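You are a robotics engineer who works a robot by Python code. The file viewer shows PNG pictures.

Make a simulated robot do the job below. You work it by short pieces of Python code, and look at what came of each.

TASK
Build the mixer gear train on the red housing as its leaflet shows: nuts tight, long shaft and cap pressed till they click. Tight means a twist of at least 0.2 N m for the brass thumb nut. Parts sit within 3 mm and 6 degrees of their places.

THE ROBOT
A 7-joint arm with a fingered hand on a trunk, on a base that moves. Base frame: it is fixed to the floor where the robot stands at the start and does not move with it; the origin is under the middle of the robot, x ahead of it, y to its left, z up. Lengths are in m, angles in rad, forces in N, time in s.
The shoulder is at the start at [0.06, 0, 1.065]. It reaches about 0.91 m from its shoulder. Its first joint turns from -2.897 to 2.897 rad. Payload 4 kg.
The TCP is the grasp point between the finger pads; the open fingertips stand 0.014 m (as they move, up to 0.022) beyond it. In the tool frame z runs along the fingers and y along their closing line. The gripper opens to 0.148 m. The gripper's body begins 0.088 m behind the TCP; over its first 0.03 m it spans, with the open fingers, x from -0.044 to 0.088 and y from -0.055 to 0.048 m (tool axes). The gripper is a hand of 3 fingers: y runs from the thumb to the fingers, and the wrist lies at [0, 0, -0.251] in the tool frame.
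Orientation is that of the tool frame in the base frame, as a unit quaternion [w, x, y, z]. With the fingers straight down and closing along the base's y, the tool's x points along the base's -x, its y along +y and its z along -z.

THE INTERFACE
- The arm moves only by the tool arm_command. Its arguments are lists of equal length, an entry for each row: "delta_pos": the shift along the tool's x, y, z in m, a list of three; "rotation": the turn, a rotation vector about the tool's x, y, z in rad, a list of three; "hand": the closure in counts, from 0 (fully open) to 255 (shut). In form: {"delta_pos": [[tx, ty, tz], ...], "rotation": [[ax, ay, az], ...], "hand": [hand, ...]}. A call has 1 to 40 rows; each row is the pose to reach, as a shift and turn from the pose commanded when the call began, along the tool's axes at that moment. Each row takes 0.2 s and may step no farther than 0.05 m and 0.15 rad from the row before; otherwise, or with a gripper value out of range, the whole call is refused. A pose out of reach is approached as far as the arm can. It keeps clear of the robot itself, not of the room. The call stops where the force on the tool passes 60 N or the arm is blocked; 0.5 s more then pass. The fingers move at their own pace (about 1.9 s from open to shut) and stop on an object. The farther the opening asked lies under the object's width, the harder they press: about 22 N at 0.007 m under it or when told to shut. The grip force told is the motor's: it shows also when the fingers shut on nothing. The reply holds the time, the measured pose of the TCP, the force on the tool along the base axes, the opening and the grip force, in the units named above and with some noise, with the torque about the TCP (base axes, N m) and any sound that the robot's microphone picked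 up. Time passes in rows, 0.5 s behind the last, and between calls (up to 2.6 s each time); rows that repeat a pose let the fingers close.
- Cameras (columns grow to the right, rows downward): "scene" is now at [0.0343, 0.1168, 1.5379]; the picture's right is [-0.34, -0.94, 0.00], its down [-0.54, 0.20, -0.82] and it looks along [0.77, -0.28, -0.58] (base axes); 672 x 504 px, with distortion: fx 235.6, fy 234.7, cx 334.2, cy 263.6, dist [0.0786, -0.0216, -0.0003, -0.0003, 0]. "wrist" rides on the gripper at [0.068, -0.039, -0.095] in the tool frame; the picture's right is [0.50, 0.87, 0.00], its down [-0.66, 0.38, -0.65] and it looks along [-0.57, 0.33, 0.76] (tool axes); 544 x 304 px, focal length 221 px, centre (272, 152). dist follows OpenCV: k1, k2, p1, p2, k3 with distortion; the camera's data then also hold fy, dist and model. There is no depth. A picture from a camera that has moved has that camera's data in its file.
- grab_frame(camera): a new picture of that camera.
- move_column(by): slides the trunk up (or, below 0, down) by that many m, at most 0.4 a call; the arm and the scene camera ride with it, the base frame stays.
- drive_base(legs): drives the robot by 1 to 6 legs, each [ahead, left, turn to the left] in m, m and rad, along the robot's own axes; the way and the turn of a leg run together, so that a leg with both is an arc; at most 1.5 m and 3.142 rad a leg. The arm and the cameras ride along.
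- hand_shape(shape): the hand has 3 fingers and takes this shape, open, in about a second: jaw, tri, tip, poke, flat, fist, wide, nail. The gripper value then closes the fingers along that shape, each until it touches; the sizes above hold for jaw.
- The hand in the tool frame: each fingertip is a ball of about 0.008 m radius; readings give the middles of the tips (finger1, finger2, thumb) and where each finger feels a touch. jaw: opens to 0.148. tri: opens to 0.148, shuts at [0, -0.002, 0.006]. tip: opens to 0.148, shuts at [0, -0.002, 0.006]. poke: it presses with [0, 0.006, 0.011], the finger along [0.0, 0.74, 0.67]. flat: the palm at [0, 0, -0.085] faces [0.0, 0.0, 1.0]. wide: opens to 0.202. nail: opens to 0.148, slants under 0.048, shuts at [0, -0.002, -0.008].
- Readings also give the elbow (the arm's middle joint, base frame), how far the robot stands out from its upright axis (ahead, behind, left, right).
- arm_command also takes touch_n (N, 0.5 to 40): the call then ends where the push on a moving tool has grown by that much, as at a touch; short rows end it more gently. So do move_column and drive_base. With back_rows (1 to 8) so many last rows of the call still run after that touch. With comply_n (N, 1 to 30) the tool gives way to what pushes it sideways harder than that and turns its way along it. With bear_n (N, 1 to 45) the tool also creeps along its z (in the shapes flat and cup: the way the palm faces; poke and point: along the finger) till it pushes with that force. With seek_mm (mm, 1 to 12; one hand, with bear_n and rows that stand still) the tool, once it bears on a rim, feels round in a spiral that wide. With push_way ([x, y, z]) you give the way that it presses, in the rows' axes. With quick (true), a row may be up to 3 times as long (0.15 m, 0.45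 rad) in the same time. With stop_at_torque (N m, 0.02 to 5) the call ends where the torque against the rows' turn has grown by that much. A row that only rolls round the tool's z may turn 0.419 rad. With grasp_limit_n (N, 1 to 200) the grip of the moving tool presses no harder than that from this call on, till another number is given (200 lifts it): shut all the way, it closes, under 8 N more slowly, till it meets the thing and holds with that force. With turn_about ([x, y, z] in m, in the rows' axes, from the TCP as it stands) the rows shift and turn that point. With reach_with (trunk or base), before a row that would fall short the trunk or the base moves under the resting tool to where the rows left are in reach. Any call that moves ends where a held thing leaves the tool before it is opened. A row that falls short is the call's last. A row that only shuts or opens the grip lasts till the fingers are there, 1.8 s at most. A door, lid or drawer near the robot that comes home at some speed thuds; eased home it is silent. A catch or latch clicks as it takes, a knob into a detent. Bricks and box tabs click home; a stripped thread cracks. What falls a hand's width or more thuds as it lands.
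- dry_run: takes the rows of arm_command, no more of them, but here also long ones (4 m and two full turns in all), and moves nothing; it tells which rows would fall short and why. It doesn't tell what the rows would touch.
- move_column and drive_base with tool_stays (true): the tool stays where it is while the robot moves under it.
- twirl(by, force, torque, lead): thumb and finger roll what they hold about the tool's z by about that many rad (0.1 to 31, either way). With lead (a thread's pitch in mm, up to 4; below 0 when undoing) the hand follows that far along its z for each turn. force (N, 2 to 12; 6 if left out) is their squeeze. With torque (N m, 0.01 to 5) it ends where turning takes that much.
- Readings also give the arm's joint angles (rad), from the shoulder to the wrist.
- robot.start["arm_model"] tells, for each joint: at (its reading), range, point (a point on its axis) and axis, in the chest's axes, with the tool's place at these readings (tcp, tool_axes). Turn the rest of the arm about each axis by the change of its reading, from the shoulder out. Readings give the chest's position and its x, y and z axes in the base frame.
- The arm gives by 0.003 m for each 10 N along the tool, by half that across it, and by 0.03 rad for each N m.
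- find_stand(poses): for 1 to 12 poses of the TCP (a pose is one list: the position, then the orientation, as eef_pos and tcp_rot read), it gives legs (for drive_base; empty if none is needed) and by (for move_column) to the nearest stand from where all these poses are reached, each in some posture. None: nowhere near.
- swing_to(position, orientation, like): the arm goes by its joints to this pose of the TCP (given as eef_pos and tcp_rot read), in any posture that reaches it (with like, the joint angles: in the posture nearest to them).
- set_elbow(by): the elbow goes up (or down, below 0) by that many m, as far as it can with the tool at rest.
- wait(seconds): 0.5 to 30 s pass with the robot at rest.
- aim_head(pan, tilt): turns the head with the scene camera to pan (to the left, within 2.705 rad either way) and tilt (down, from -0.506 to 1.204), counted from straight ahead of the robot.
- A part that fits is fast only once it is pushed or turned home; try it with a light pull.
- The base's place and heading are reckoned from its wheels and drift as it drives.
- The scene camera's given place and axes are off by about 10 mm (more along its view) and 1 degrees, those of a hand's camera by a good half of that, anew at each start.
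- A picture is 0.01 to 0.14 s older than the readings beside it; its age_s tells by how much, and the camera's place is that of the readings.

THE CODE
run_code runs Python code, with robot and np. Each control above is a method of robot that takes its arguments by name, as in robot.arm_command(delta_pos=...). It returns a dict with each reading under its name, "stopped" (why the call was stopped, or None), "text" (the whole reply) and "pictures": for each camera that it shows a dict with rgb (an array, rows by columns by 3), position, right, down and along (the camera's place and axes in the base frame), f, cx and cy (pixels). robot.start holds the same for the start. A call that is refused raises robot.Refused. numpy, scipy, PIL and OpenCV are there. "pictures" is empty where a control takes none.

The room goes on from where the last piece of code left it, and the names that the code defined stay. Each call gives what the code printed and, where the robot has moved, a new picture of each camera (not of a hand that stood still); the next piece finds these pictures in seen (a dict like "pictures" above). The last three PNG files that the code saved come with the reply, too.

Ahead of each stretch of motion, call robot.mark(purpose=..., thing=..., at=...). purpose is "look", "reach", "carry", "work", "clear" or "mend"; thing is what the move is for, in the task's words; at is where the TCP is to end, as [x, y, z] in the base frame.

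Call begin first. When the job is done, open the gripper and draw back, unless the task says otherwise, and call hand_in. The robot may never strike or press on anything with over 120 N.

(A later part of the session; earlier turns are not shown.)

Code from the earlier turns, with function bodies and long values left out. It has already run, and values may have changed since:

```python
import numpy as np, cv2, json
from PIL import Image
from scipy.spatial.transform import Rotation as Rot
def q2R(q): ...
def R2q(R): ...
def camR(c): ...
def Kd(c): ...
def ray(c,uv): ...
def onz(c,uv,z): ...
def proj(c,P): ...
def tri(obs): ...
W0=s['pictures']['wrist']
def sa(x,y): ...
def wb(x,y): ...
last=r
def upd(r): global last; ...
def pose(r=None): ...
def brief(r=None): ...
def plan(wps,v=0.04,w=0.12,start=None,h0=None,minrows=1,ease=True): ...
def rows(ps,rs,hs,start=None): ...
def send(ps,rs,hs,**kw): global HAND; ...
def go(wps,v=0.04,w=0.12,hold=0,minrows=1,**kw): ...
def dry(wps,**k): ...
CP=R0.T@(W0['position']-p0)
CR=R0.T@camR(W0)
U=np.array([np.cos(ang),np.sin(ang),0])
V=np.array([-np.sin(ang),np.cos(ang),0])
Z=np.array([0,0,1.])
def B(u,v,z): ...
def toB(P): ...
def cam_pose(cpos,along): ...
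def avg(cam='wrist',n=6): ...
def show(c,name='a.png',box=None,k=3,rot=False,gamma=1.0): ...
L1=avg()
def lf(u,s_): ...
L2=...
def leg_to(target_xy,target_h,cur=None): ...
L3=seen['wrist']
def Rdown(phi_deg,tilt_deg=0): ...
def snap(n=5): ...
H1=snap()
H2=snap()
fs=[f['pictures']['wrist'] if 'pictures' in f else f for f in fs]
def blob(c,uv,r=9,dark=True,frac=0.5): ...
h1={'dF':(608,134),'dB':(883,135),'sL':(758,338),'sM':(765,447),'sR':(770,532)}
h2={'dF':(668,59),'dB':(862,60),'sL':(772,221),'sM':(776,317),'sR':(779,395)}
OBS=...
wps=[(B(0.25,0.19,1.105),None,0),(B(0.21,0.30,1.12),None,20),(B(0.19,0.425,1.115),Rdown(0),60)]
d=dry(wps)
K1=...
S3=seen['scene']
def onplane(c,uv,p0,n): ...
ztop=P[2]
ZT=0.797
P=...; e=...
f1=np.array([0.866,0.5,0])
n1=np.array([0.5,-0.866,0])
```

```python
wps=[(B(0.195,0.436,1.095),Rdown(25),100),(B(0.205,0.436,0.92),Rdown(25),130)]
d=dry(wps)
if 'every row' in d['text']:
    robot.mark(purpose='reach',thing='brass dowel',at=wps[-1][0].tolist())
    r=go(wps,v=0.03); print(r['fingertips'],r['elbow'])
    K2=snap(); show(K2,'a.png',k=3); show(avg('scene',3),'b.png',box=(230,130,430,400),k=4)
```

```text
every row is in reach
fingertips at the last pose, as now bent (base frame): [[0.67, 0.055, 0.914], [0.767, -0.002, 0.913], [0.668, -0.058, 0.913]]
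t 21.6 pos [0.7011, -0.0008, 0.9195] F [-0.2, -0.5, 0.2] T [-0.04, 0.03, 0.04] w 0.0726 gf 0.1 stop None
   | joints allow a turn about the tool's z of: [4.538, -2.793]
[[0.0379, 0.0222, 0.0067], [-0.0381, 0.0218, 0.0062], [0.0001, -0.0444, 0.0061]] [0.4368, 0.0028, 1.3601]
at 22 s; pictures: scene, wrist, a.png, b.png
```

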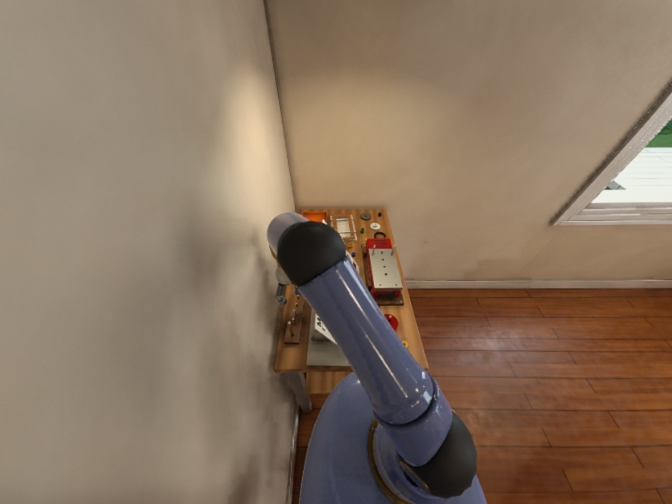

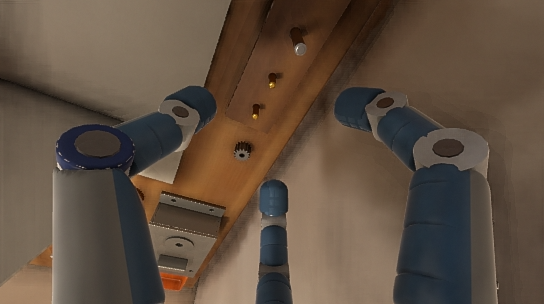

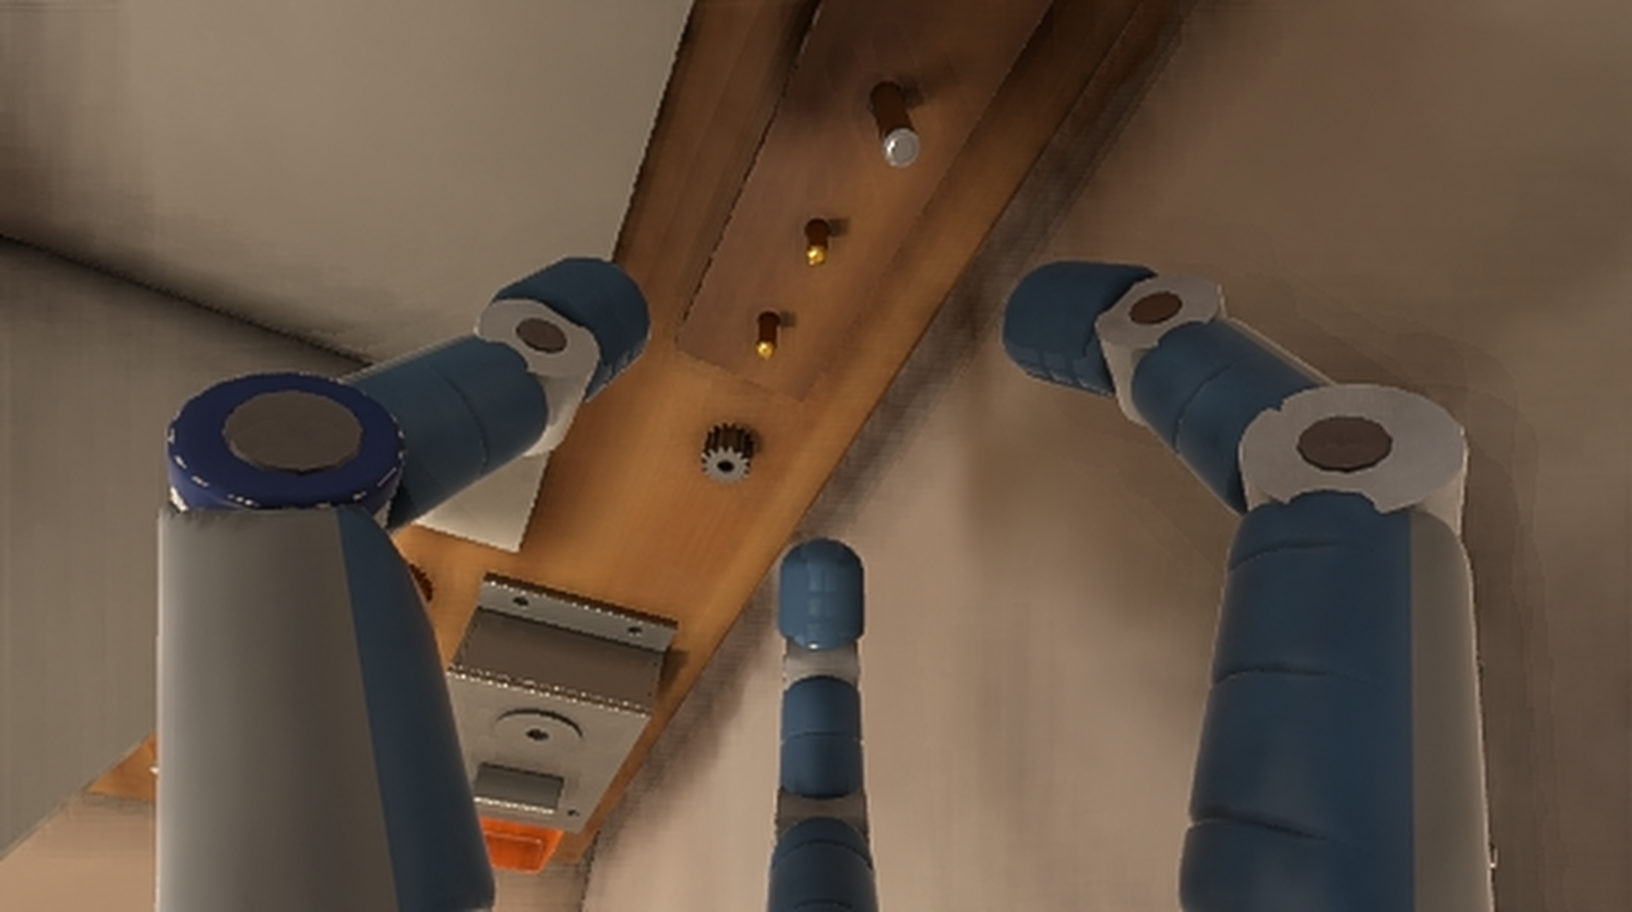

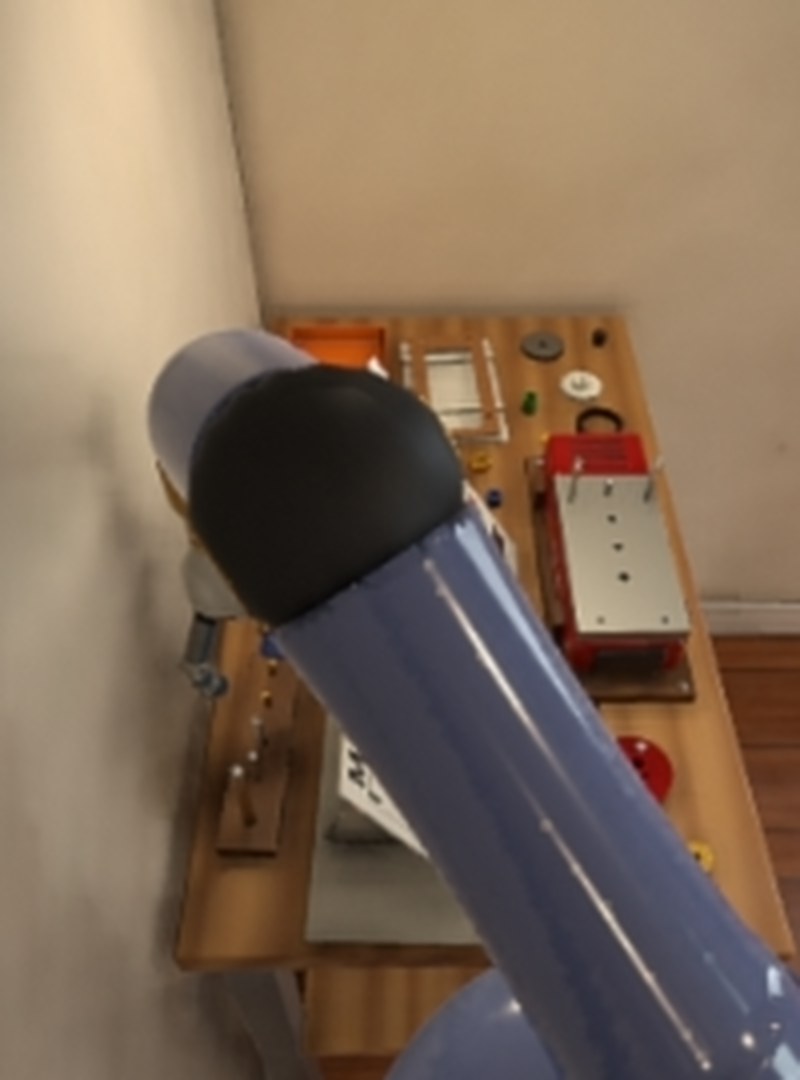

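```python
def zoom(c,box,k=8,gamma=0.8,grid=10):
    im=c['rgb'][box[1]:box[3],box[0]:box[2]]
    im=255*(np.clip(im,0,255)/255.)**gamma
    im=np.clip(cv2.resize(im.astype(np.float32),None,fx=k,fy=k,interpolation=cv2.INTER_CUBIC),0,255).astype(np.uint8).copy()
    if grid:
        for x in range(-(-box[0]//grid)*grid,box[2],grid):
            X=int((x-box[0]+0.5)*k); cv2.line(im,(X,0),(X,7),(0,255,255),1); cv2.putText(im,str(x),(X-12,19),0,0.38,(0,255,255),1)
        for y in range(-(-box[1]//grid)*grid,box[3],grid):
            Y=int((y-box[1]+0.5)*k); cv2.line(im,(0,Y),(7,Y),(0,255,255),1); cv2.putText(im,str(y),(9,Y+4),0,0.38,(0,255,255),1)
    return im
def save(ims,name='a.png'):
    if not isinstance(ims,list): ims=[ims]
    h=max(i.shape[0] for i in ims)
    Image.fromarray(np.hstack([np.pad(i,((0,h-i.shape[0]),(0,4),(0,0))) for i in ims])).save(name)
def zp(box,k,x,y,xoff=0): return np.array([box[0]+(x-xoff+0.5)/k-0.5,box[1]+(y+0.5)/k-0.5])
save([zoom(K2,(220,20,320,170),8,0.6),zoom(K1,(255,0,305,110),10,0.7)],'a.png')
save([zoom(K2,(140,185,235,285),8,0.6),zoom(K1,(240,135,295,210),10,0.7)],'b.png')
```

```text
at 22 s; pictures: a.png, b.png
```

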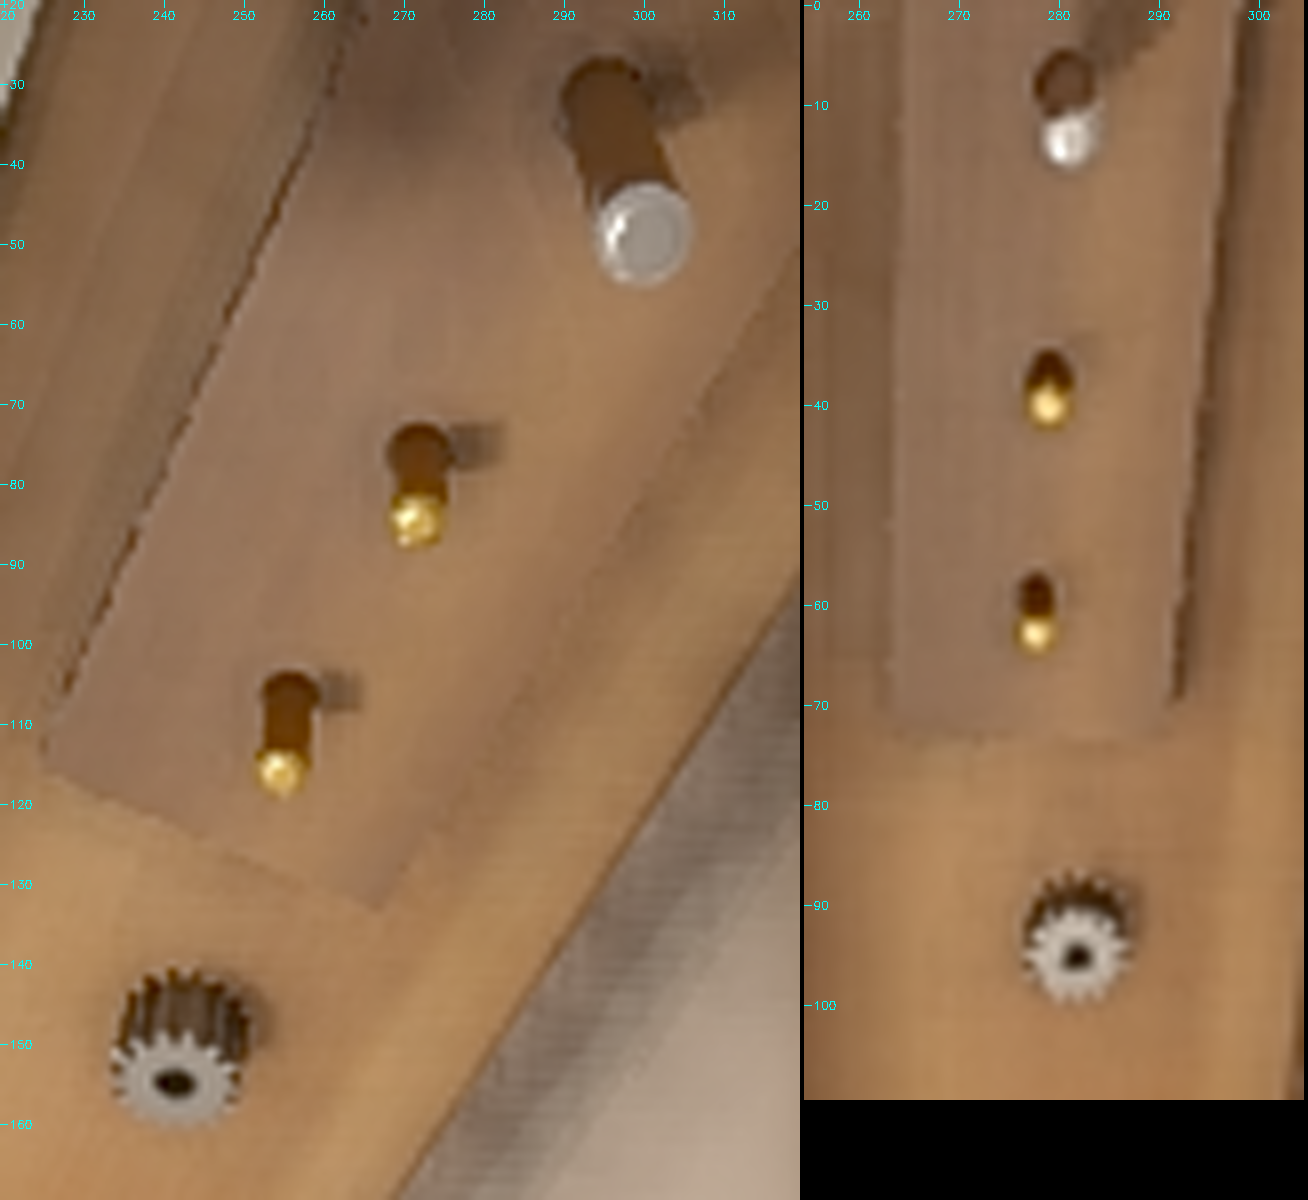

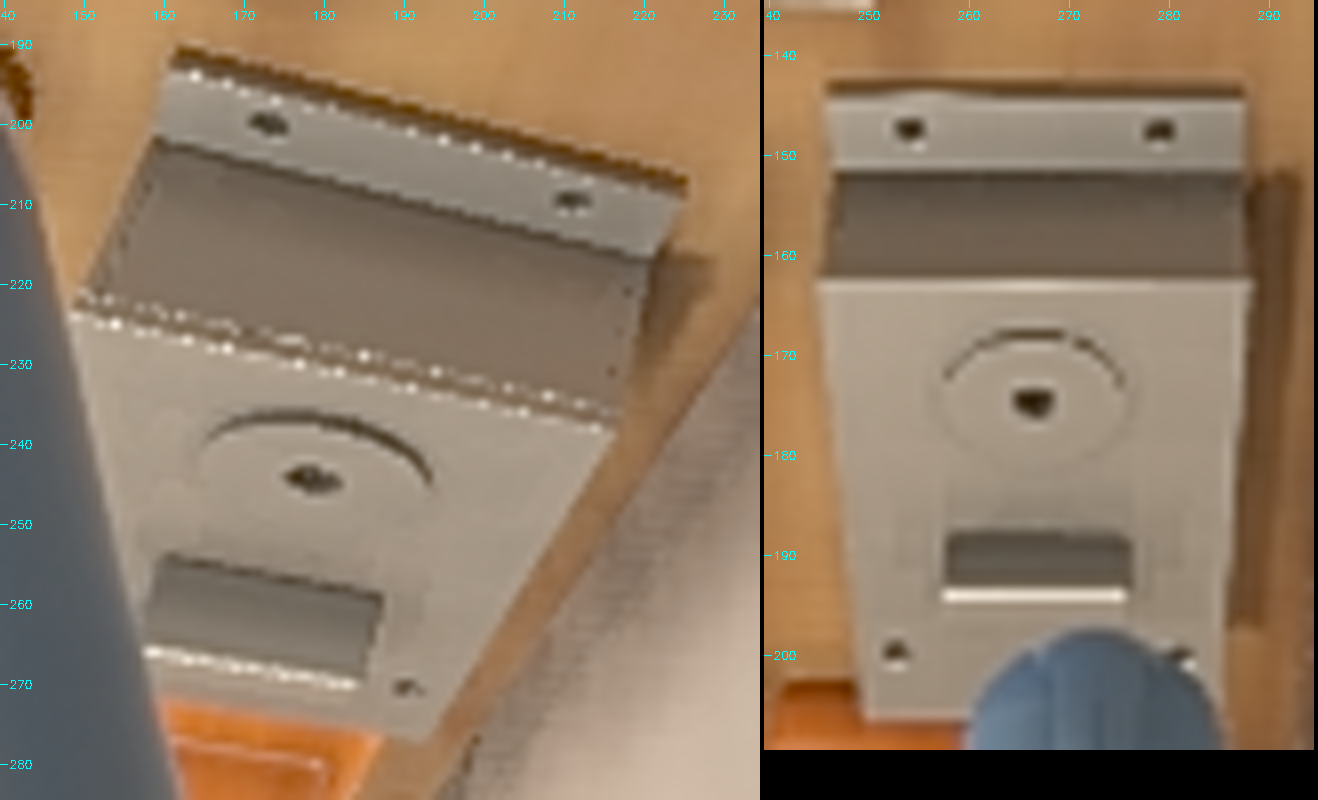

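```python
from scipy.optimize import least_squares
VIEWS={'W0':W0,'L1':L1,'L2':L2,'L3':L3,'H1':H1,'H2':H2,'K1':K1,'K2':K2}
EP={'W0':0,'L1':0,'L2':0}
OB=[]
for c,k,uv in OBS:
    n=[a for a,b in VIEWS.items() if b is c][0]; OB.append((n,k,np.array(uv),0.25))
b2=(220,20);b1=(255,0)
for k,a,b in [('sh2top',(646,234),(1070,141)),('dow1top',(416,521),(1049,407)),('dow2top',(281,772),(1036,634)),('pin',(175,1083),(1077,957))]:
    OB+=[('K2',k,zp(b2,8,*a),0.3),('K1',k,zp(b1,10,*b,804),0.3)]
for k,a,b in [('cv1',(269,124),(910,131)),('cv2',(572,201),(1159,132)),('cvb',(313,480),(1033,404))]:
    OB+=[('K2',k,zp((140,185),8,*a),0.4),('K1',k,zp((240,135),10,*b,764),0.4)]
for k,pts in {'nut2':{'H1':(997,627),'H2':(972,526),'K1':(576,524)},'blue':{'H1':(994,564),'H2':(966,463)},'ltr':{'K1':(617,738)},'white':{'H1':(770,745),'H2':(772,644),'K1':(476,622)}}.items():
    for n,p in pts.items(): OB.append((n,k,np.array(wb(*p)),0.6))
OB.append(('L3','ltr',np.array([215,247.5]),0.7))
fm=np.ones((304,544),np.uint8)
for poly in ([(70,60),(100,38),(148,55),(135,170),(172,304),(40,304),(40,140)],[(402,60),(440,42),(482,60),(520,150),(516,304),(390,304),(415,170)],[(254,205),(292,205),(297,304),(250,304)]):
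    cv2.fillPoly(fm,[np.array(poly,np.int32)],0)
res=0.0007
us=np.arange(0.0,0.42,res);ss=np.arange(0.0,0.29,res)
UU,SS=np.meshgrid(us,ss)
GP=B(0,0.196,0.803)+UU[...,None]*U+SS[...,None]*(0.47*V+0.883*Z)
def rect(c):
    uv=proj(c,GP.reshape(-1,3)).reshape(len(ss),len(us),2).astype(np.float32)
    g=cv2.remap(c['rgb'].astype(np.float32).mean(2),uv[...,0],uv[...,1],cv2.INTER_CUBIC)
    m=cv2.remap(fm,uv[...,0],uv[...,1],cv2.INTER_NEAREST,borderValue=0)
    m[((GP-c['position'])@c['along'])<0.03]=0
    return g,m,uv
RC={n:rect(VIEWS[n]) for n in ('W0','L1','L2','L3','H1','H2')}
Image.fromarray(np.vstack([np.hstack([np.clip(RC[n][0]*RC[n][1],0,255)[::-1] for n in ns]) for ns in (('W0','L1'),('L2','L3'),('H1','H2'))]).astype(np.uint8)).save('a.png')
```

```text
at 22 s; pictures: a.png
```

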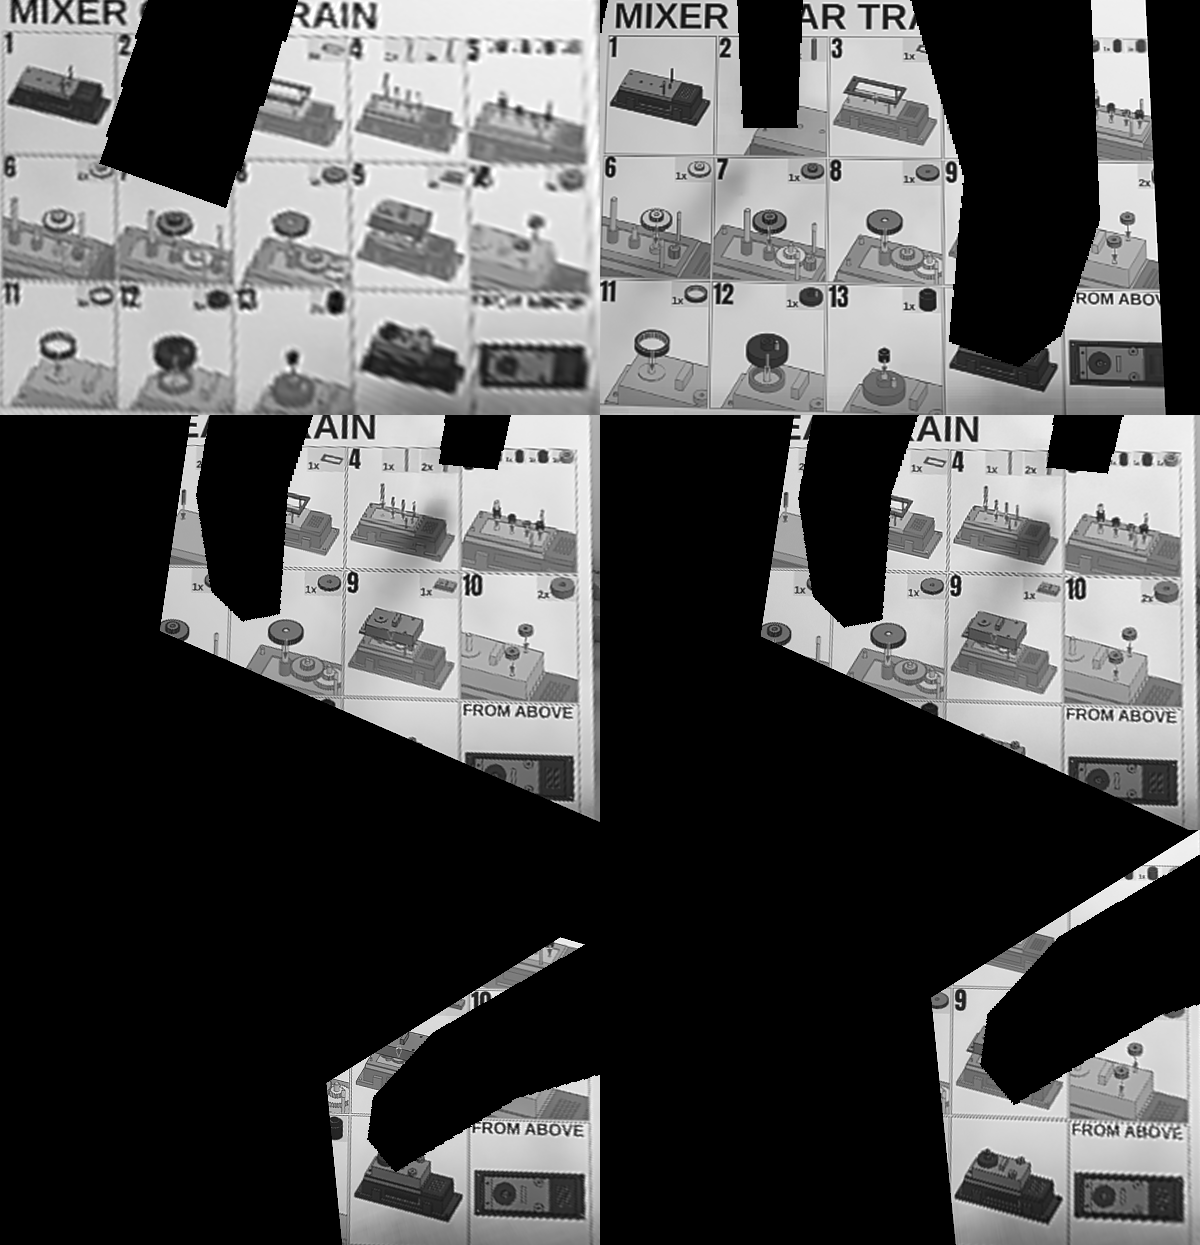

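```python
def hp(g,s1=1.2): return cv2.GaussianBlur(g,(0,0),s1)-cv2.GaussianBlur(g,(0,0),8)
HP={n:hp(RC[n][0]) for n in RC}
LOBS=[];hw=14;sr=14;cnt=0
used=np.zeros(HP['L1'].shape,np.uint8)
for ref in ('L3','H2','L1'):
    g=HP[ref];m=cv2.erode(RC[ref][1],np.ones((2*hw+5,2*hw+5),np.uint8),borderValue=0)*(1-used)
    pts=cv2.goodFeaturesToTrack(g,60,0.05,22,mask=m,blockSize=15)
    for x,y in pts[:,0].astype(int):
        t=g[y-hw:y+hw+1,x-hw:x+hw+1]; ob=[(ref,RC[ref][2][y,x].astype(float))]
        for n in RC:
            if n==ref: continue
            gp=np.pad(HP[n],hw+sr);w=gp[y:y+2*(hw+sr)+1,x:x+2*(hw+sr)+1]
            tt=cv2.GaussianBlur(g,(0,0),1.8)[y-hw:y+hw+1,x-hw:x+hw+1] if n=='W0' else t
            c=cv2.matchTemplate(w,tt,cv2.TM_CCOEFF_NORMED); j,i=np.unravel_index(c.argmax(),c.shape)
            if c[j,i]<0.88 or not(0<i<2*sr and 0<j<2*sr): continue
            dx=0.5*(c[j,i-1]-c[j,i+1])/(c[j,i-1]-2*c[j,i]+c[j,i+1]);dy=0.5*(c[j-1,i]-c[j+1,i])/(c[j-1,i]-2*c[j,i]+c[j+1,i])
            X,Y=x+i-sr+dx,y+j-sr+dy
            mm=RC[n][1][max(0,int(Y)-hw):int(Y)+hw+1,max(0,int(X)-hw):int(X)+hw+1]
            if mm.size<(2*hw+1)**2 or mm.min()==0: continue
            P=B(0,0.196,0.803)+X*res*U+Y*res*(0.47*V+0.883*Z)
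            ob.append((n,proj(VIEWS[n],P)[0]))
        if len(ob)>1:
            cnt+=1; cv2.circle(used,(int(x),int(y)),14,1,-1)
            LOBS+=[(n,'lf%d'%cnt,uv,0.25) for n,uv in ob]
from collections import Counter
print(cnt,Counter(o[0] for o in LOBS))
from scipy.sparse import lil_matrix
def BA(obs,sp=0.0003,sr_=0.001,verbose=True,extra=None,prior=None,fixf=False):
    vn=sorted({o[0] for o in obs}); pn=sorted({o[1] for o in obs})
    pn=[p for p in pn if sum(o[1]==p for o in obs)>1]; obs=[o for o in obs if o[1] in pn]
    eps=sorted({EP.get(n,1) for n in vn}-{1})
    P0=np.array([tri([(VIEWS[o[0]],o[2]) for o in obs if o[1]==p])[0] for p in pn])
    vi=np.array([vn.index(o[0]) for o in obs]);pi=np.array([pn.index(o[1]) for o in obs])
    uv=np.array([o[2] for o in obs]);sg=np.array([o[3] for o in obs])
    Cp=np.array([VIEWS[n]['position'] for n in vn]);Cr=np.array([camR(VIEWS[n]) for n in vn])
    nv=len(vn);ne=len(eps);o1=9;o2=o1+6*nv;o3=o2+3*ne
    def cams(x):
        dv=x[o1:o2].reshape(nv,6)
        p=Cp+Cr@x[:3]+dv[:,:3];R=Rot.from_rotvec(dv[:,3:]).as_matrix()@Cr@Rot.from_rotvec(x[3:6]).as_matrix()
        for j,e in enumerate(eps):
            t=x[o2+3*j:o2+3*j+3];Rz=Rot.from_euler('z',t[2]).as_matrix()
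            for i,n in enumerate(vn):
                if EP.get(n,1)==e: p[i]=Rz@(p[i]-[0.7,-0.3,0])+[0.7+t[0],-0.3+t[1],0];R[i]=Rz@R[i]
        return p,R
    def f(x):
        p,R=cams(x);P=x[o3:].reshape(-1,3)
        X=np.einsum('nji,nj->ni',R[vi],P[pi]-p[vi])
        e=((220.9+x[6])*X[:,:2]/X[:,2:]+[272+x[7],152+x[8]]-uv)/sg[:,None]
        dv=x[o1:o2].reshape(nv,6)
        out=[e.ravel(),x[:3]/0.004,x[3:6]/0.008,x[6:7]/(0.01 if fixf else 1.0),(x[7:9]+0.5)/0.3,(dv[:,:3]/sp).ravel(),(dv[:,3:]/sr_).ravel(),x[o2:o3]/0.02]
        if extra: out.append(extra(x,dict(zip(pn,P))))
        return np.concatenate(out)
    x0=np.r_[np.zeros(o3),P0.ravel()]
    sol=least_squares(f,x0,loss='soft_l1',f_scale=2,x_scale='jac',max_nfev=40)
    x=sol.x;cov=np.linalg.inv(sol.jac.T@sol.jac);sd=np.sqrt(np.diag(cov))
    e=(f(x)[:2*len(obs)].reshape(-1,2)*sg[:,None])
    if verbose:
        print('dpos mm',x[:3]*1e3,'+-',sd[:3]*1e3);print('drot mrad',x[3:6]*1e3,'+-',sd[3:6]*1e3);print('df,dc',x[6:9],sd[6:9],'epochs',x[o2:o3])
        print('rms px',np.sqrt((e**2).mean()))
        for i,n in enumerate(vn): print(n,(vi==i).sum(),np.sqrt((e[vi==i]**2).mean()).round(2),x[o1+6*i:o1+6*i+6]*1e3)
        print('cam in tool',CP+CR@x[:3])
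    return x[:9],dict(zip(pn,x[o3:].reshape(-1,3))),dict(zip(pn,sd[o3:].reshape(-1,3)))
CAL,PT,SD=BA(OB+LOBS)
for k in PT:
    if not k.startswith('lf'): print(k,toB(PT[k]),SD[k]*1e3)
```

```text
113 Counter({'W0': 106, 'L1': 65, 'L3': 60, 'L2': 57, 'H2': 30, 'H1': 20})
dpos mm [-2.383  -1.4999 -0.3757] +- [0.8029 1.9951 1.7163]
drot mrad [-3.3529  5.8726 -8.5388] +- [1.3822 1.6577 1.297 ]
df,dc [-0.2425 -0.5721 -0.3015] [0.4494 0.245  0.2607] epochs [ 0.0009 -0.0028 -0.0026]
rms px 0.07220443992007998
H1 28 0.11 [ 0.1751 -0.1877  0.165  -0.3283 -0.0791  0.0629]
H2 38 0.12 [-0.3227  0.1137 -0.1103  0.1034  0.3415  0.2654]
K1 13 0.14 [ 0.1884 -0.0942  0.0418 -0.4754 -1.0315  0.6518]
K2 7 0.04 [ 0.045   0.0853 -0.0111  0.2028 -0.0362  0.0839]
L1 65 0.04 [ 0.4519 -0.0654  0.2285  0.6019 -0.5962 -1.2304]
L2 57 0.04 [-0.183   0.1737 -0.9425  0.1304  1.4694  0.5572]
L3 61 0.05 [-0.1106  0.0773  0.3724 -0.0164 -0.0869 -0.228 ]
W0 106 0.06 [-0.1953 -0.104  -0.1066 -0.603   0.7423  0.0483]
cam in tool [ 0.066  -0.0413 -0.0947]
blue [0.4822 0.2039 0.8137] [7.2285 1.4927 7.0008]
cv1 [0.452  0.384  0.8028] [3.0527 2.09   3.7642]
cv2 [0.4508 0.4438 0.8035] [3.282  1.6699 3.7565]
cvb [0.5027 0.4143 0.8446] [3.1794 1.9249 3.2404]
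dB [0.2538 0.1228 0.8835] [0.4924 0.9044 2.5831]
dF [0.2542 0.063  0.8836] [0.5007 0.9678 2.6775]
dow1top [0.2048 0.4349 0.8346] [1.3413 0.926  4.5802]
dow2top [0.24   0.434  0.8337] [1.4415 0.9587 3.9423]
ltr [0.4142 0.3332 1.0633] [1.11   1.3299 2.5152]
nut2 [0.5379 0.2164 0.814 ] [2.304  1.5239 2.9992]
pin [0.3082 0.4442 0.8146] [1.8243 1.091  3.627 ]
sL [0.3048 0.0932 0.8834] [0.592  0.9707 2.5959]
sM [0.3448 0.0934 0.8819] [1.1701 1.1208 3.1342]
sR [0.3828 0.0938 0.882 ] [1.4106 1.1989 3.0987]
sh2top [0.1646 0.4361 0.8605] [0.8886 0.9907 4.4756]
white [0.6872 0.0785 0.8117] [3.6632 3.0051 3.5029]
at 22 s; pictures: none, as the robot has not moved
```

```python
def fix(c,cal=None):
    x=CAL if cal is None else cal
    R=camR(c);d=dict(c);d['position']=np.array(c['position'])+R@x[:3];R=R@Rot.from_rotvec(x[3:6]).as_matrix()
    d['right'],d['down'],d['along']=R.T;d['f']=220.9+x[6];d['cx']=272+x[7];d['cy']=152+x[8];return d
def vz(c,uv,xy):
    """height at which the pixel's ray passes the upright line through xy"""
    o,v=ray(c,uv);t=((np.array(xy[:2])-o[:2])@v[:2])/(v[:2]@v[:2]);P=o+t*v;return P[2],np.linalg.norm(P[:2]-xy[:2])
for k,p in (('dow2top',(290,692)),('dow1top',(420,454)),('sh2top',(606,100))): print(k,vz(fix(K2),zp((220,20),8,*p),PT[k]))
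pt=PT['dow2top'].copy();pt[2]=0.866
robot.mark(purpose='reach',thing='brass dowel',at=pt.tolist())
r=go([(pt,Rdown(25),195)],v=0.03); print(r['fingertips'])
K3=snap(); show(K3,'a.png',k=3,gamma=0.7); save(zoom(K3,(220,50,330,190),8,0.6),'b.png')
```

```text
dow2top (np.float64(0.8147473587772861), np.float64(7.308594954322952e-05))
dow1top (np.float64(0.8167384921204777), np.float64(0.0002948940770532499))
sh2top (np.float64(0.8163561936137966), np.float64(0.00040806119847091877))
t 22.9 pos [0.7346, -0.0195, 0.8653] F [0.7, 0.3, -0.4] T [0.01, -0.01, -0.05] w 0.0401 gf 1.6 stop None
   | joints allow a turn about the tool's z of: [4.538, -2.618]
[[0.0229, 0.0127, 0.0053], [-0.0215, 0.0132, 0.0049], [0.0001, -0.0262, 0.0053]]
at 23 s; pictures: scene, wrist, a.png, b.png
```

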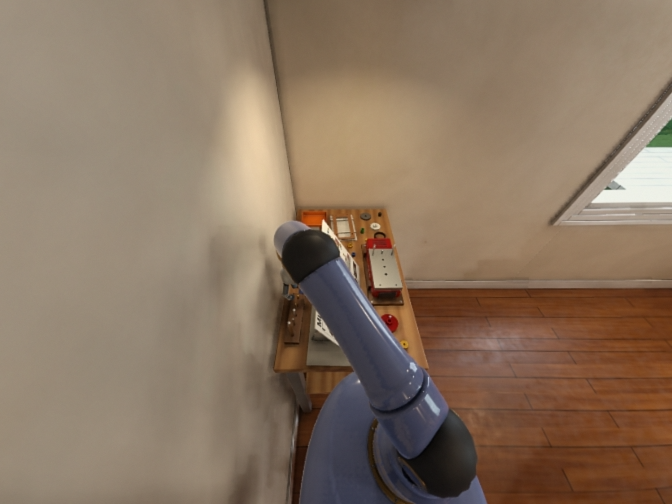

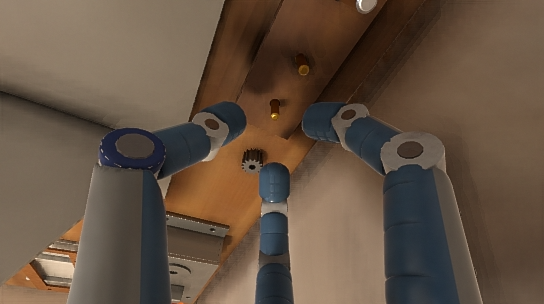

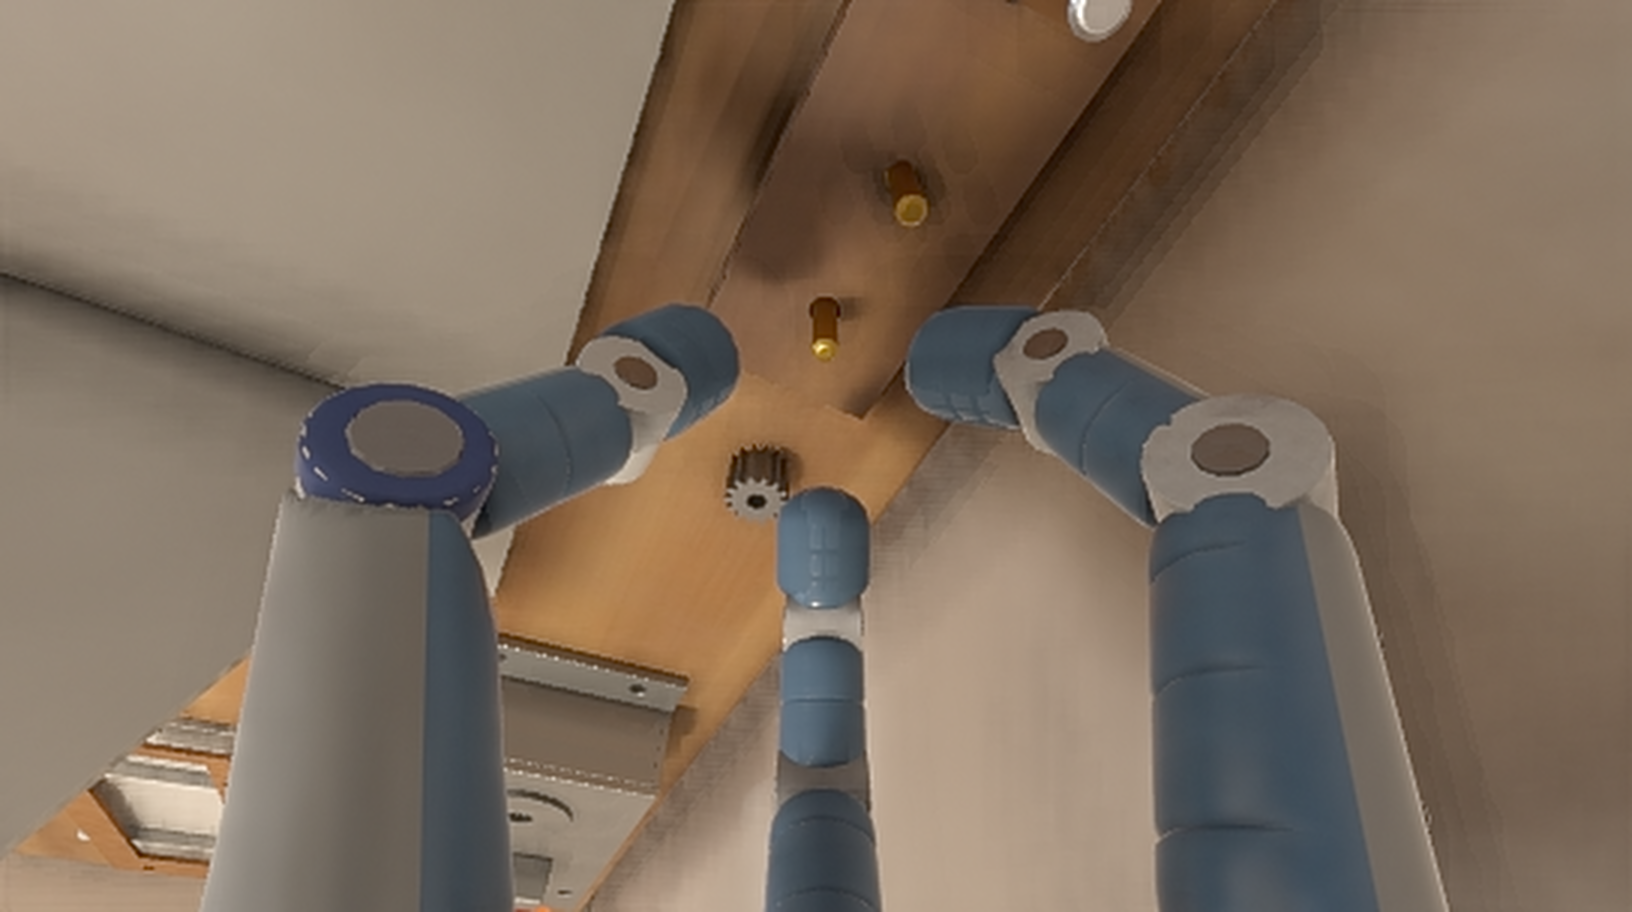

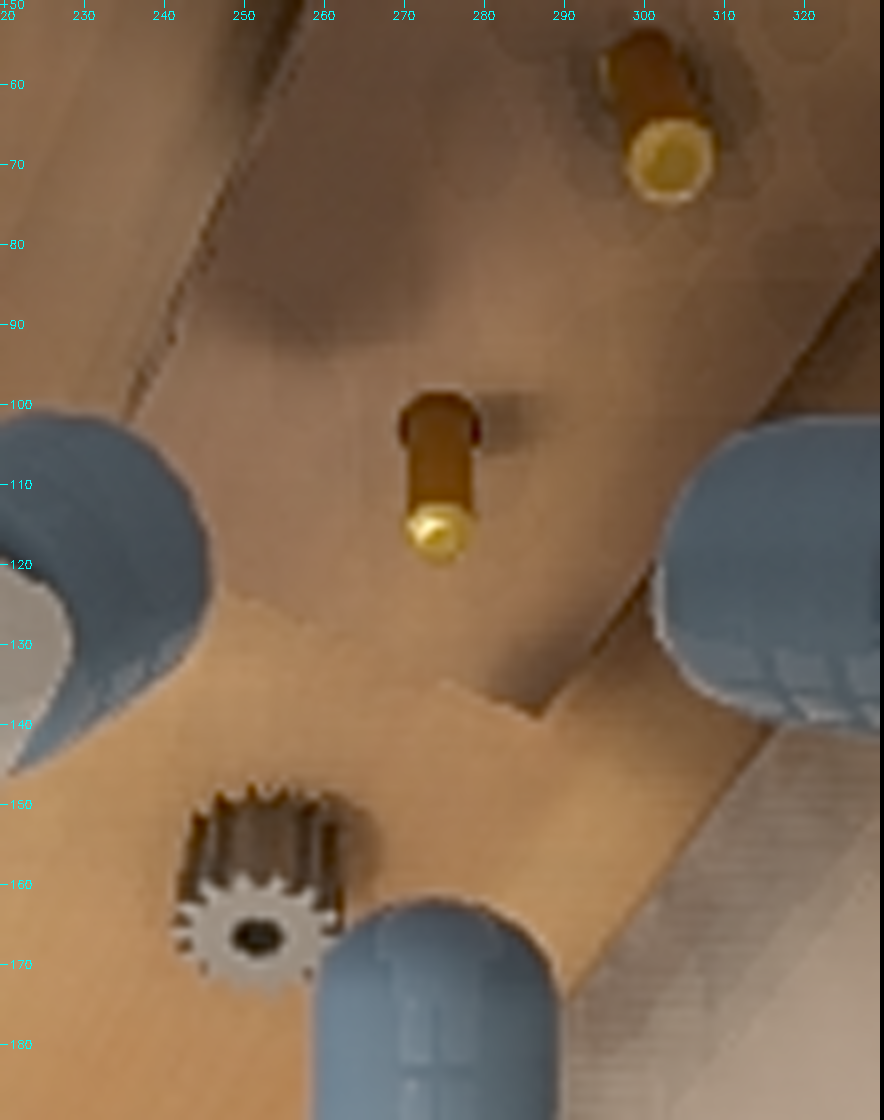

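```python
VIEWS['K3']=K3
bb=(220,50)
OB+=[('K3','dow2top',zp(bb,8,439,532),0.3),('K3','dow1top',zp(bb,8,670,160),0.3),('K3','pin',zp(bb,8,257,937),0.3),('K3','cv2',np.array(wb(637,688)),0.5),('K3','cvb',np.array(wb(519,817)),0.6),
('K3','dow2base',zp(bb,8,440,427),0.4),('K2','dow2base',zp((220,20),8,290,692),0.4)]
CAL,PT,SD=BA(OB+LOBS)
for k in PT:
    if not k.startswith('lf'): print(k,toB(PT[k]),SD[k]*1e3)
def tips_img(c,tips,box,k=8,rad=0.008):
    im=zoom(c,box,k,0.6);cf=fix(c)
    for t in tips:
        P=c['tp']+c['tR']@np.array(t);uv=proj(cf,P)[0];d=np.linalg.norm(P-cf['position'])
        cv2.circle(im,(int((uv[0]-box[0]+0.5)*k),int((uv[1]-box[1]+0.5)*k)),int(rad/((P-cf['position'])@cf['along'])*221*k),(0,255,0),1)
    return im
save(tips_img(K3,last['fingertips'],(200,80,350,210)),'a.png')
```

```text
dpos mm [-2.9749 -0.3477 -0.6854] +- [0.7805 1.9306 1.6851]
drot mrad [-2.3081  6.679  -8.6113] +- [1.37   1.6588 1.2932]
df,dc [-0.5229 -0.5388 -0.246 ] [0.446  0.2439 0.2664] epochs [ 0.0008 -0.0029 -0.0028]
rms px 0.07620920586341345
H1 28 0.11 [ 0.0938 -0.1547  0.1681 -0.2853 -0.0333  0.0068]
H2 38 0.12 [-0.3278  0.0974 -0.0829 -0.059   0.2799  0.2699]
K1 13 0.16 [ 0.1172 -0.0688  0.052  -0.5967 -0.6486  1.2285]
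K2 8 0.1 [-0.3327  0.2566 -0.2747  0.6191  1.2527  0.0899]
K3 6 0.11 [ 1.0188 -0.2371  0.3271 -0.342  -1.2629 -0.0636]
L1 65 0.04 [ 0.3045 -0.1267  0.1975  0.6742 -0.2914 -1.6045]
L2 57 0.04 [-0.1185  0.2705 -1.0776  0.2791  1.4255  0.6454]
L3 61 0.05 [-0.1507  0.109   0.2728  0.0471  0.0471 -0.1742]
W0 106 0.06 [-0.1606 -0.1259 -0.0814 -0.6779  0.459  -0.0104]
cam in tool [ 0.0651 -0.0414 -0.0957]
blue [0.4824 0.2037 0.8144] [7.2276 1.4676 6.9773]
cv1 [0.4529 0.3837 0.8021] [3.0031 2.0284 3.627 ]
cv2 [0.4524 0.4437 0.8022] [2.7508 1.4303 3.1551]
cvb [0.504  0.414  0.8439] [2.6581 1.6546 2.8252]
dB [0.2541 0.1223 0.8844] [0.4951 0.8752 2.4808]
dF [0.2545 0.0625 0.8845] [0.5036 0.9439 2.5644]
dow1top [0.204  0.4343 0.8367] [0.9035 0.8834 3.4259]
dow2base [0.2381 0.4332 0.8186] [3.157  0.8868 6.3747]
dow2top [0.2398 0.4337 0.8337] [1.2188 0.869  3.4338]
ltr [0.4144 0.3329 1.0641] [1.1138 1.2988 2.4402]
nut2 [0.5381 0.2161 0.8148] [2.3087 1.5041 2.9158]
pin [0.3086 0.444  0.814 ] [1.5309 0.9608 3.1017]
sL [0.3051 0.0927 0.8842] [0.5942 0.9465 2.4878]
sM [0.3451 0.0929 0.8828] [1.1703 1.0967 3.0639]
sR [0.3832 0.0934 0.8828] [1.4102 1.1757 3.0283]
sh2top [0.1643 0.4356 0.8619] [0.8559 0.9464 4.1748]
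white [0.6878 0.0781 0.8121] [3.6761 3.013  3.438 ]
at 23 s; pictures: a.png
```

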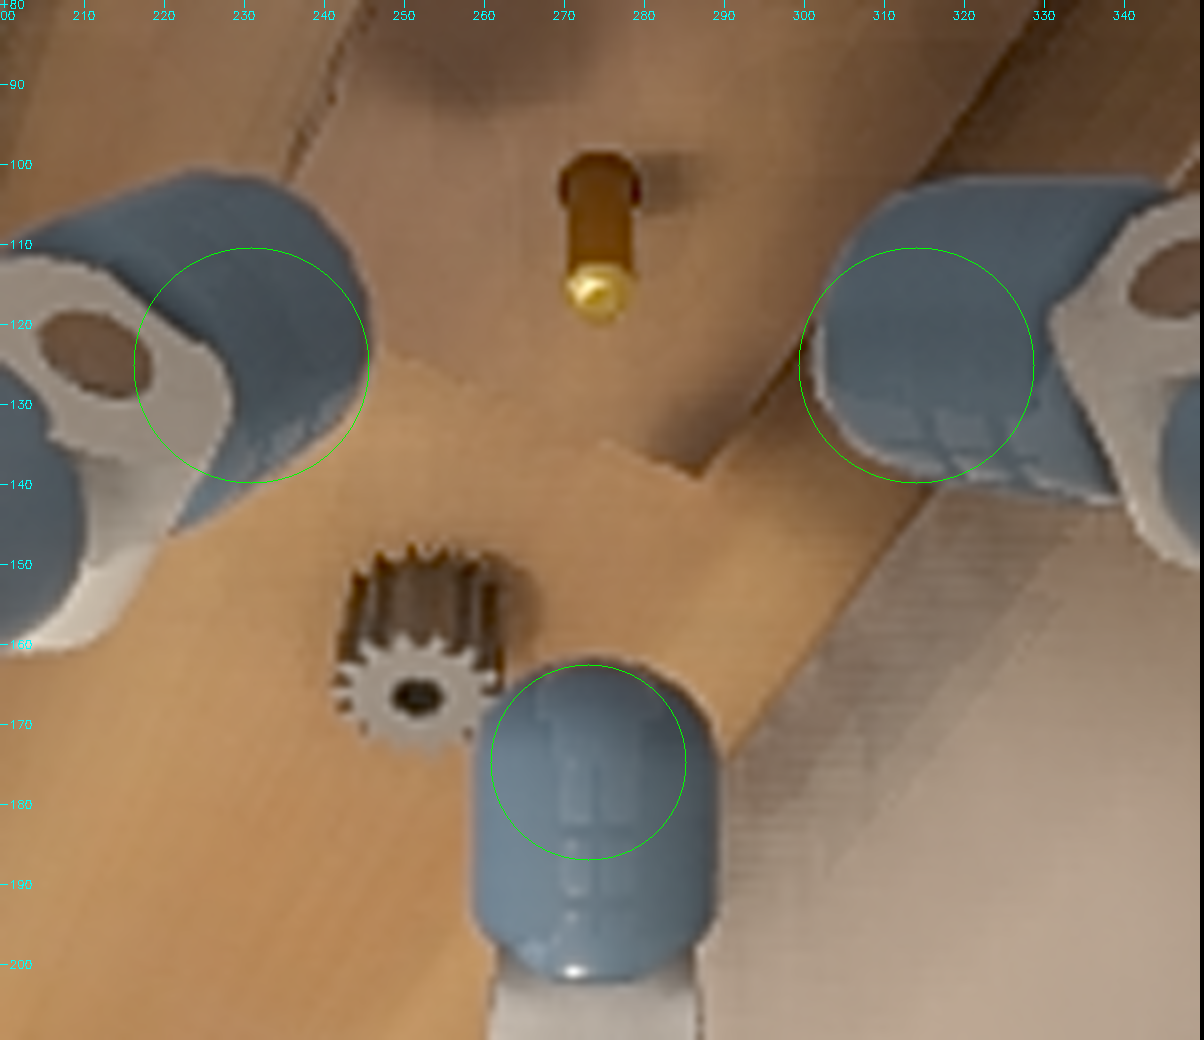

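```python
pt=PT['dow2top'].copy();pt[2]=0.834
robot.mark(purpose='reach',thing='brass dowel',at=pt.tolist())
ps,rs,hs=plan([(pt,Rdown(25),215)],v=0.015)
ps+=[ps[-1]]*2;rs+=[rs[-1]]*2;hs+=[215,255]
r=send(ps,rs,hs); print(r['text'])
K4=snap(); save(tips_img(K4,last['fingertips'],(200,80,350,210)),'a.png')
```

```text
t 25.3 pos [0.7322, -0.0174, 0.8355] F [0.1, -0.2, 0.5] T [-0.01, 0.06, 0.0] w 0.0008 gf 21.1 stop None
   | mean force: [-0.07, 0.16, 0.13]
   | touch: [[0.0015, 0.0025, 0.0059], [-0.0045, 0.0023, 0.0055], [0.0004, -0.0022, 0.0062]]
   | joints allow a turn about the tool's z of: [4.538, -2.618]
t: 25.3
eef_pos: [0.7322, -0.0174, 0.8355]
tcp_rot: [-0.001, 0.261, 0.965, 0.0]
ft_force: [0.1, -0.2, 0.5]
mean force: [-0.07, 0.16, 0.13]
torque: [-0.01, 0.06, 0.0]
gripper_width: 0.0008
gripper_force: 21.1
shape: jaw
fingertips: [[0.0071, 0.0041, 0.0057], [-0.0077, 0.0042, 0.0053], [0.0002, -0.0067, 0.0055]]
touch: [[0.0015, 0.0025, 0.0059], [-0.0045, 0.0023, 0.0055], [0.0004, -0.0022, 0.0062]]
joint angles: [-0.714, 1.011, -0.255, 1.403, 0.316, 0.77, -1.143]
elbow: [0.4829, -0.0063, 1.2968]
joints allow a turn about the tool's z of: [4.538, -2.618]
trunk travel left (down, up): [-0.58, 0.01]
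robot x, y, heading: [0.1329, -0.0525, -0.45]
stands out: [0.581, 0.328, 0.338, 0.324]
chest position: [0.1335, -0.05, 1.1443]
chest axes: [[0.9014, -0.4331, -0.0002], [0.4331, 0.9014, -0.0002], [0.0003, 0.0001, 1.0]]
head pan, tilt: [0.0, 0.848]
at 25 s; pictures: scene, wrist, a.png
```

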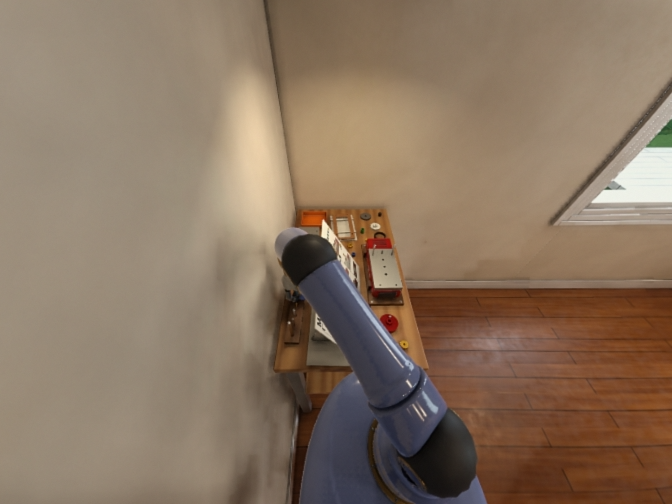

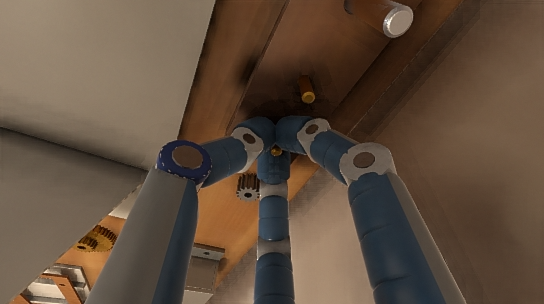

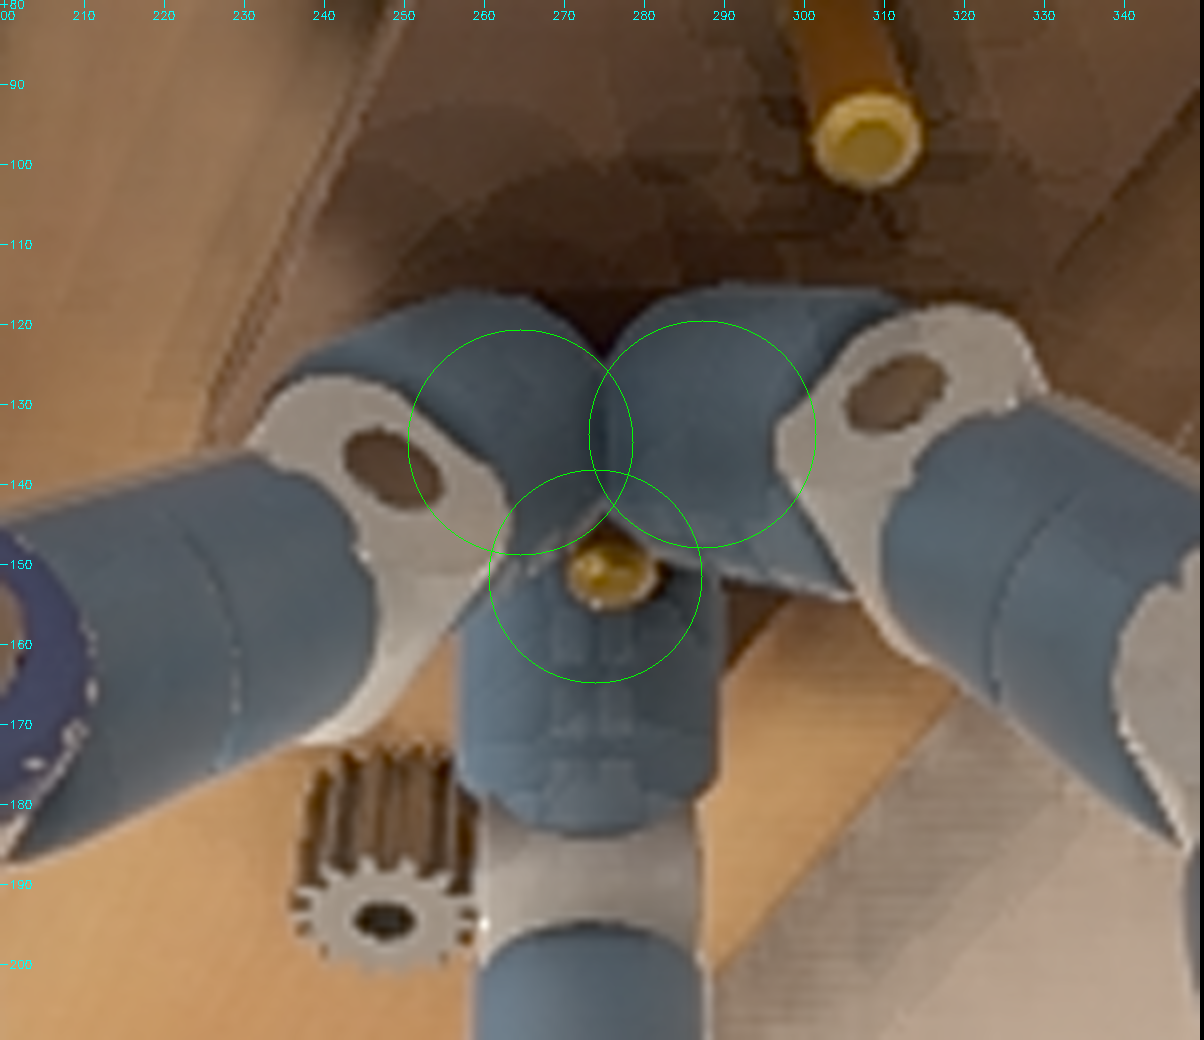

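```python
VIEWS['K4']=K4
bb=(200,80)
OB+=[('K4','dow1top',zp(bb,8,868,141),0.3),('K4','pin',zp(bb,8,385,920),0.3),('K4','sh2top',np.array([399,22.5]),0.6)]
p,R=pose()
robot.mark(purpose='carry',thing='brass dowel',at=(p+[0,0,0.05]).tolist())
ps=[p+[0,0,d] for d in (0.003,0.008,0.015,0.027,0.042,0.05)]
r=send(ps,[R]*6,[255]*6); print(r['fingertips'])
K5=snap(); save(zoom(K5,(200,40,350,190),8,0.6),'a.png')
```

```text
t 26.9 pos [0.7314, -0.0176, 0.8847] F [0.1, 0.7, -0.2] T [0.01, 0.0, 0.01] w 0.002 gf 22.1 stop None
   | touch: [[0.0015, 0.0014, 0.0051], [-0.0041, 0.0035, 0.0046], [-0.0002, -0.001, 0.0043]]
   | joints allow a turn about the tool's z of: [4.538, -2.618]
[[0.0056, 0.0041, 0.0048], [-0.008, 0.0041, 0.0051], [0.0, -0.0066, 0.0049]]
at 27 s; pictures: scene, wrist, a.png
```

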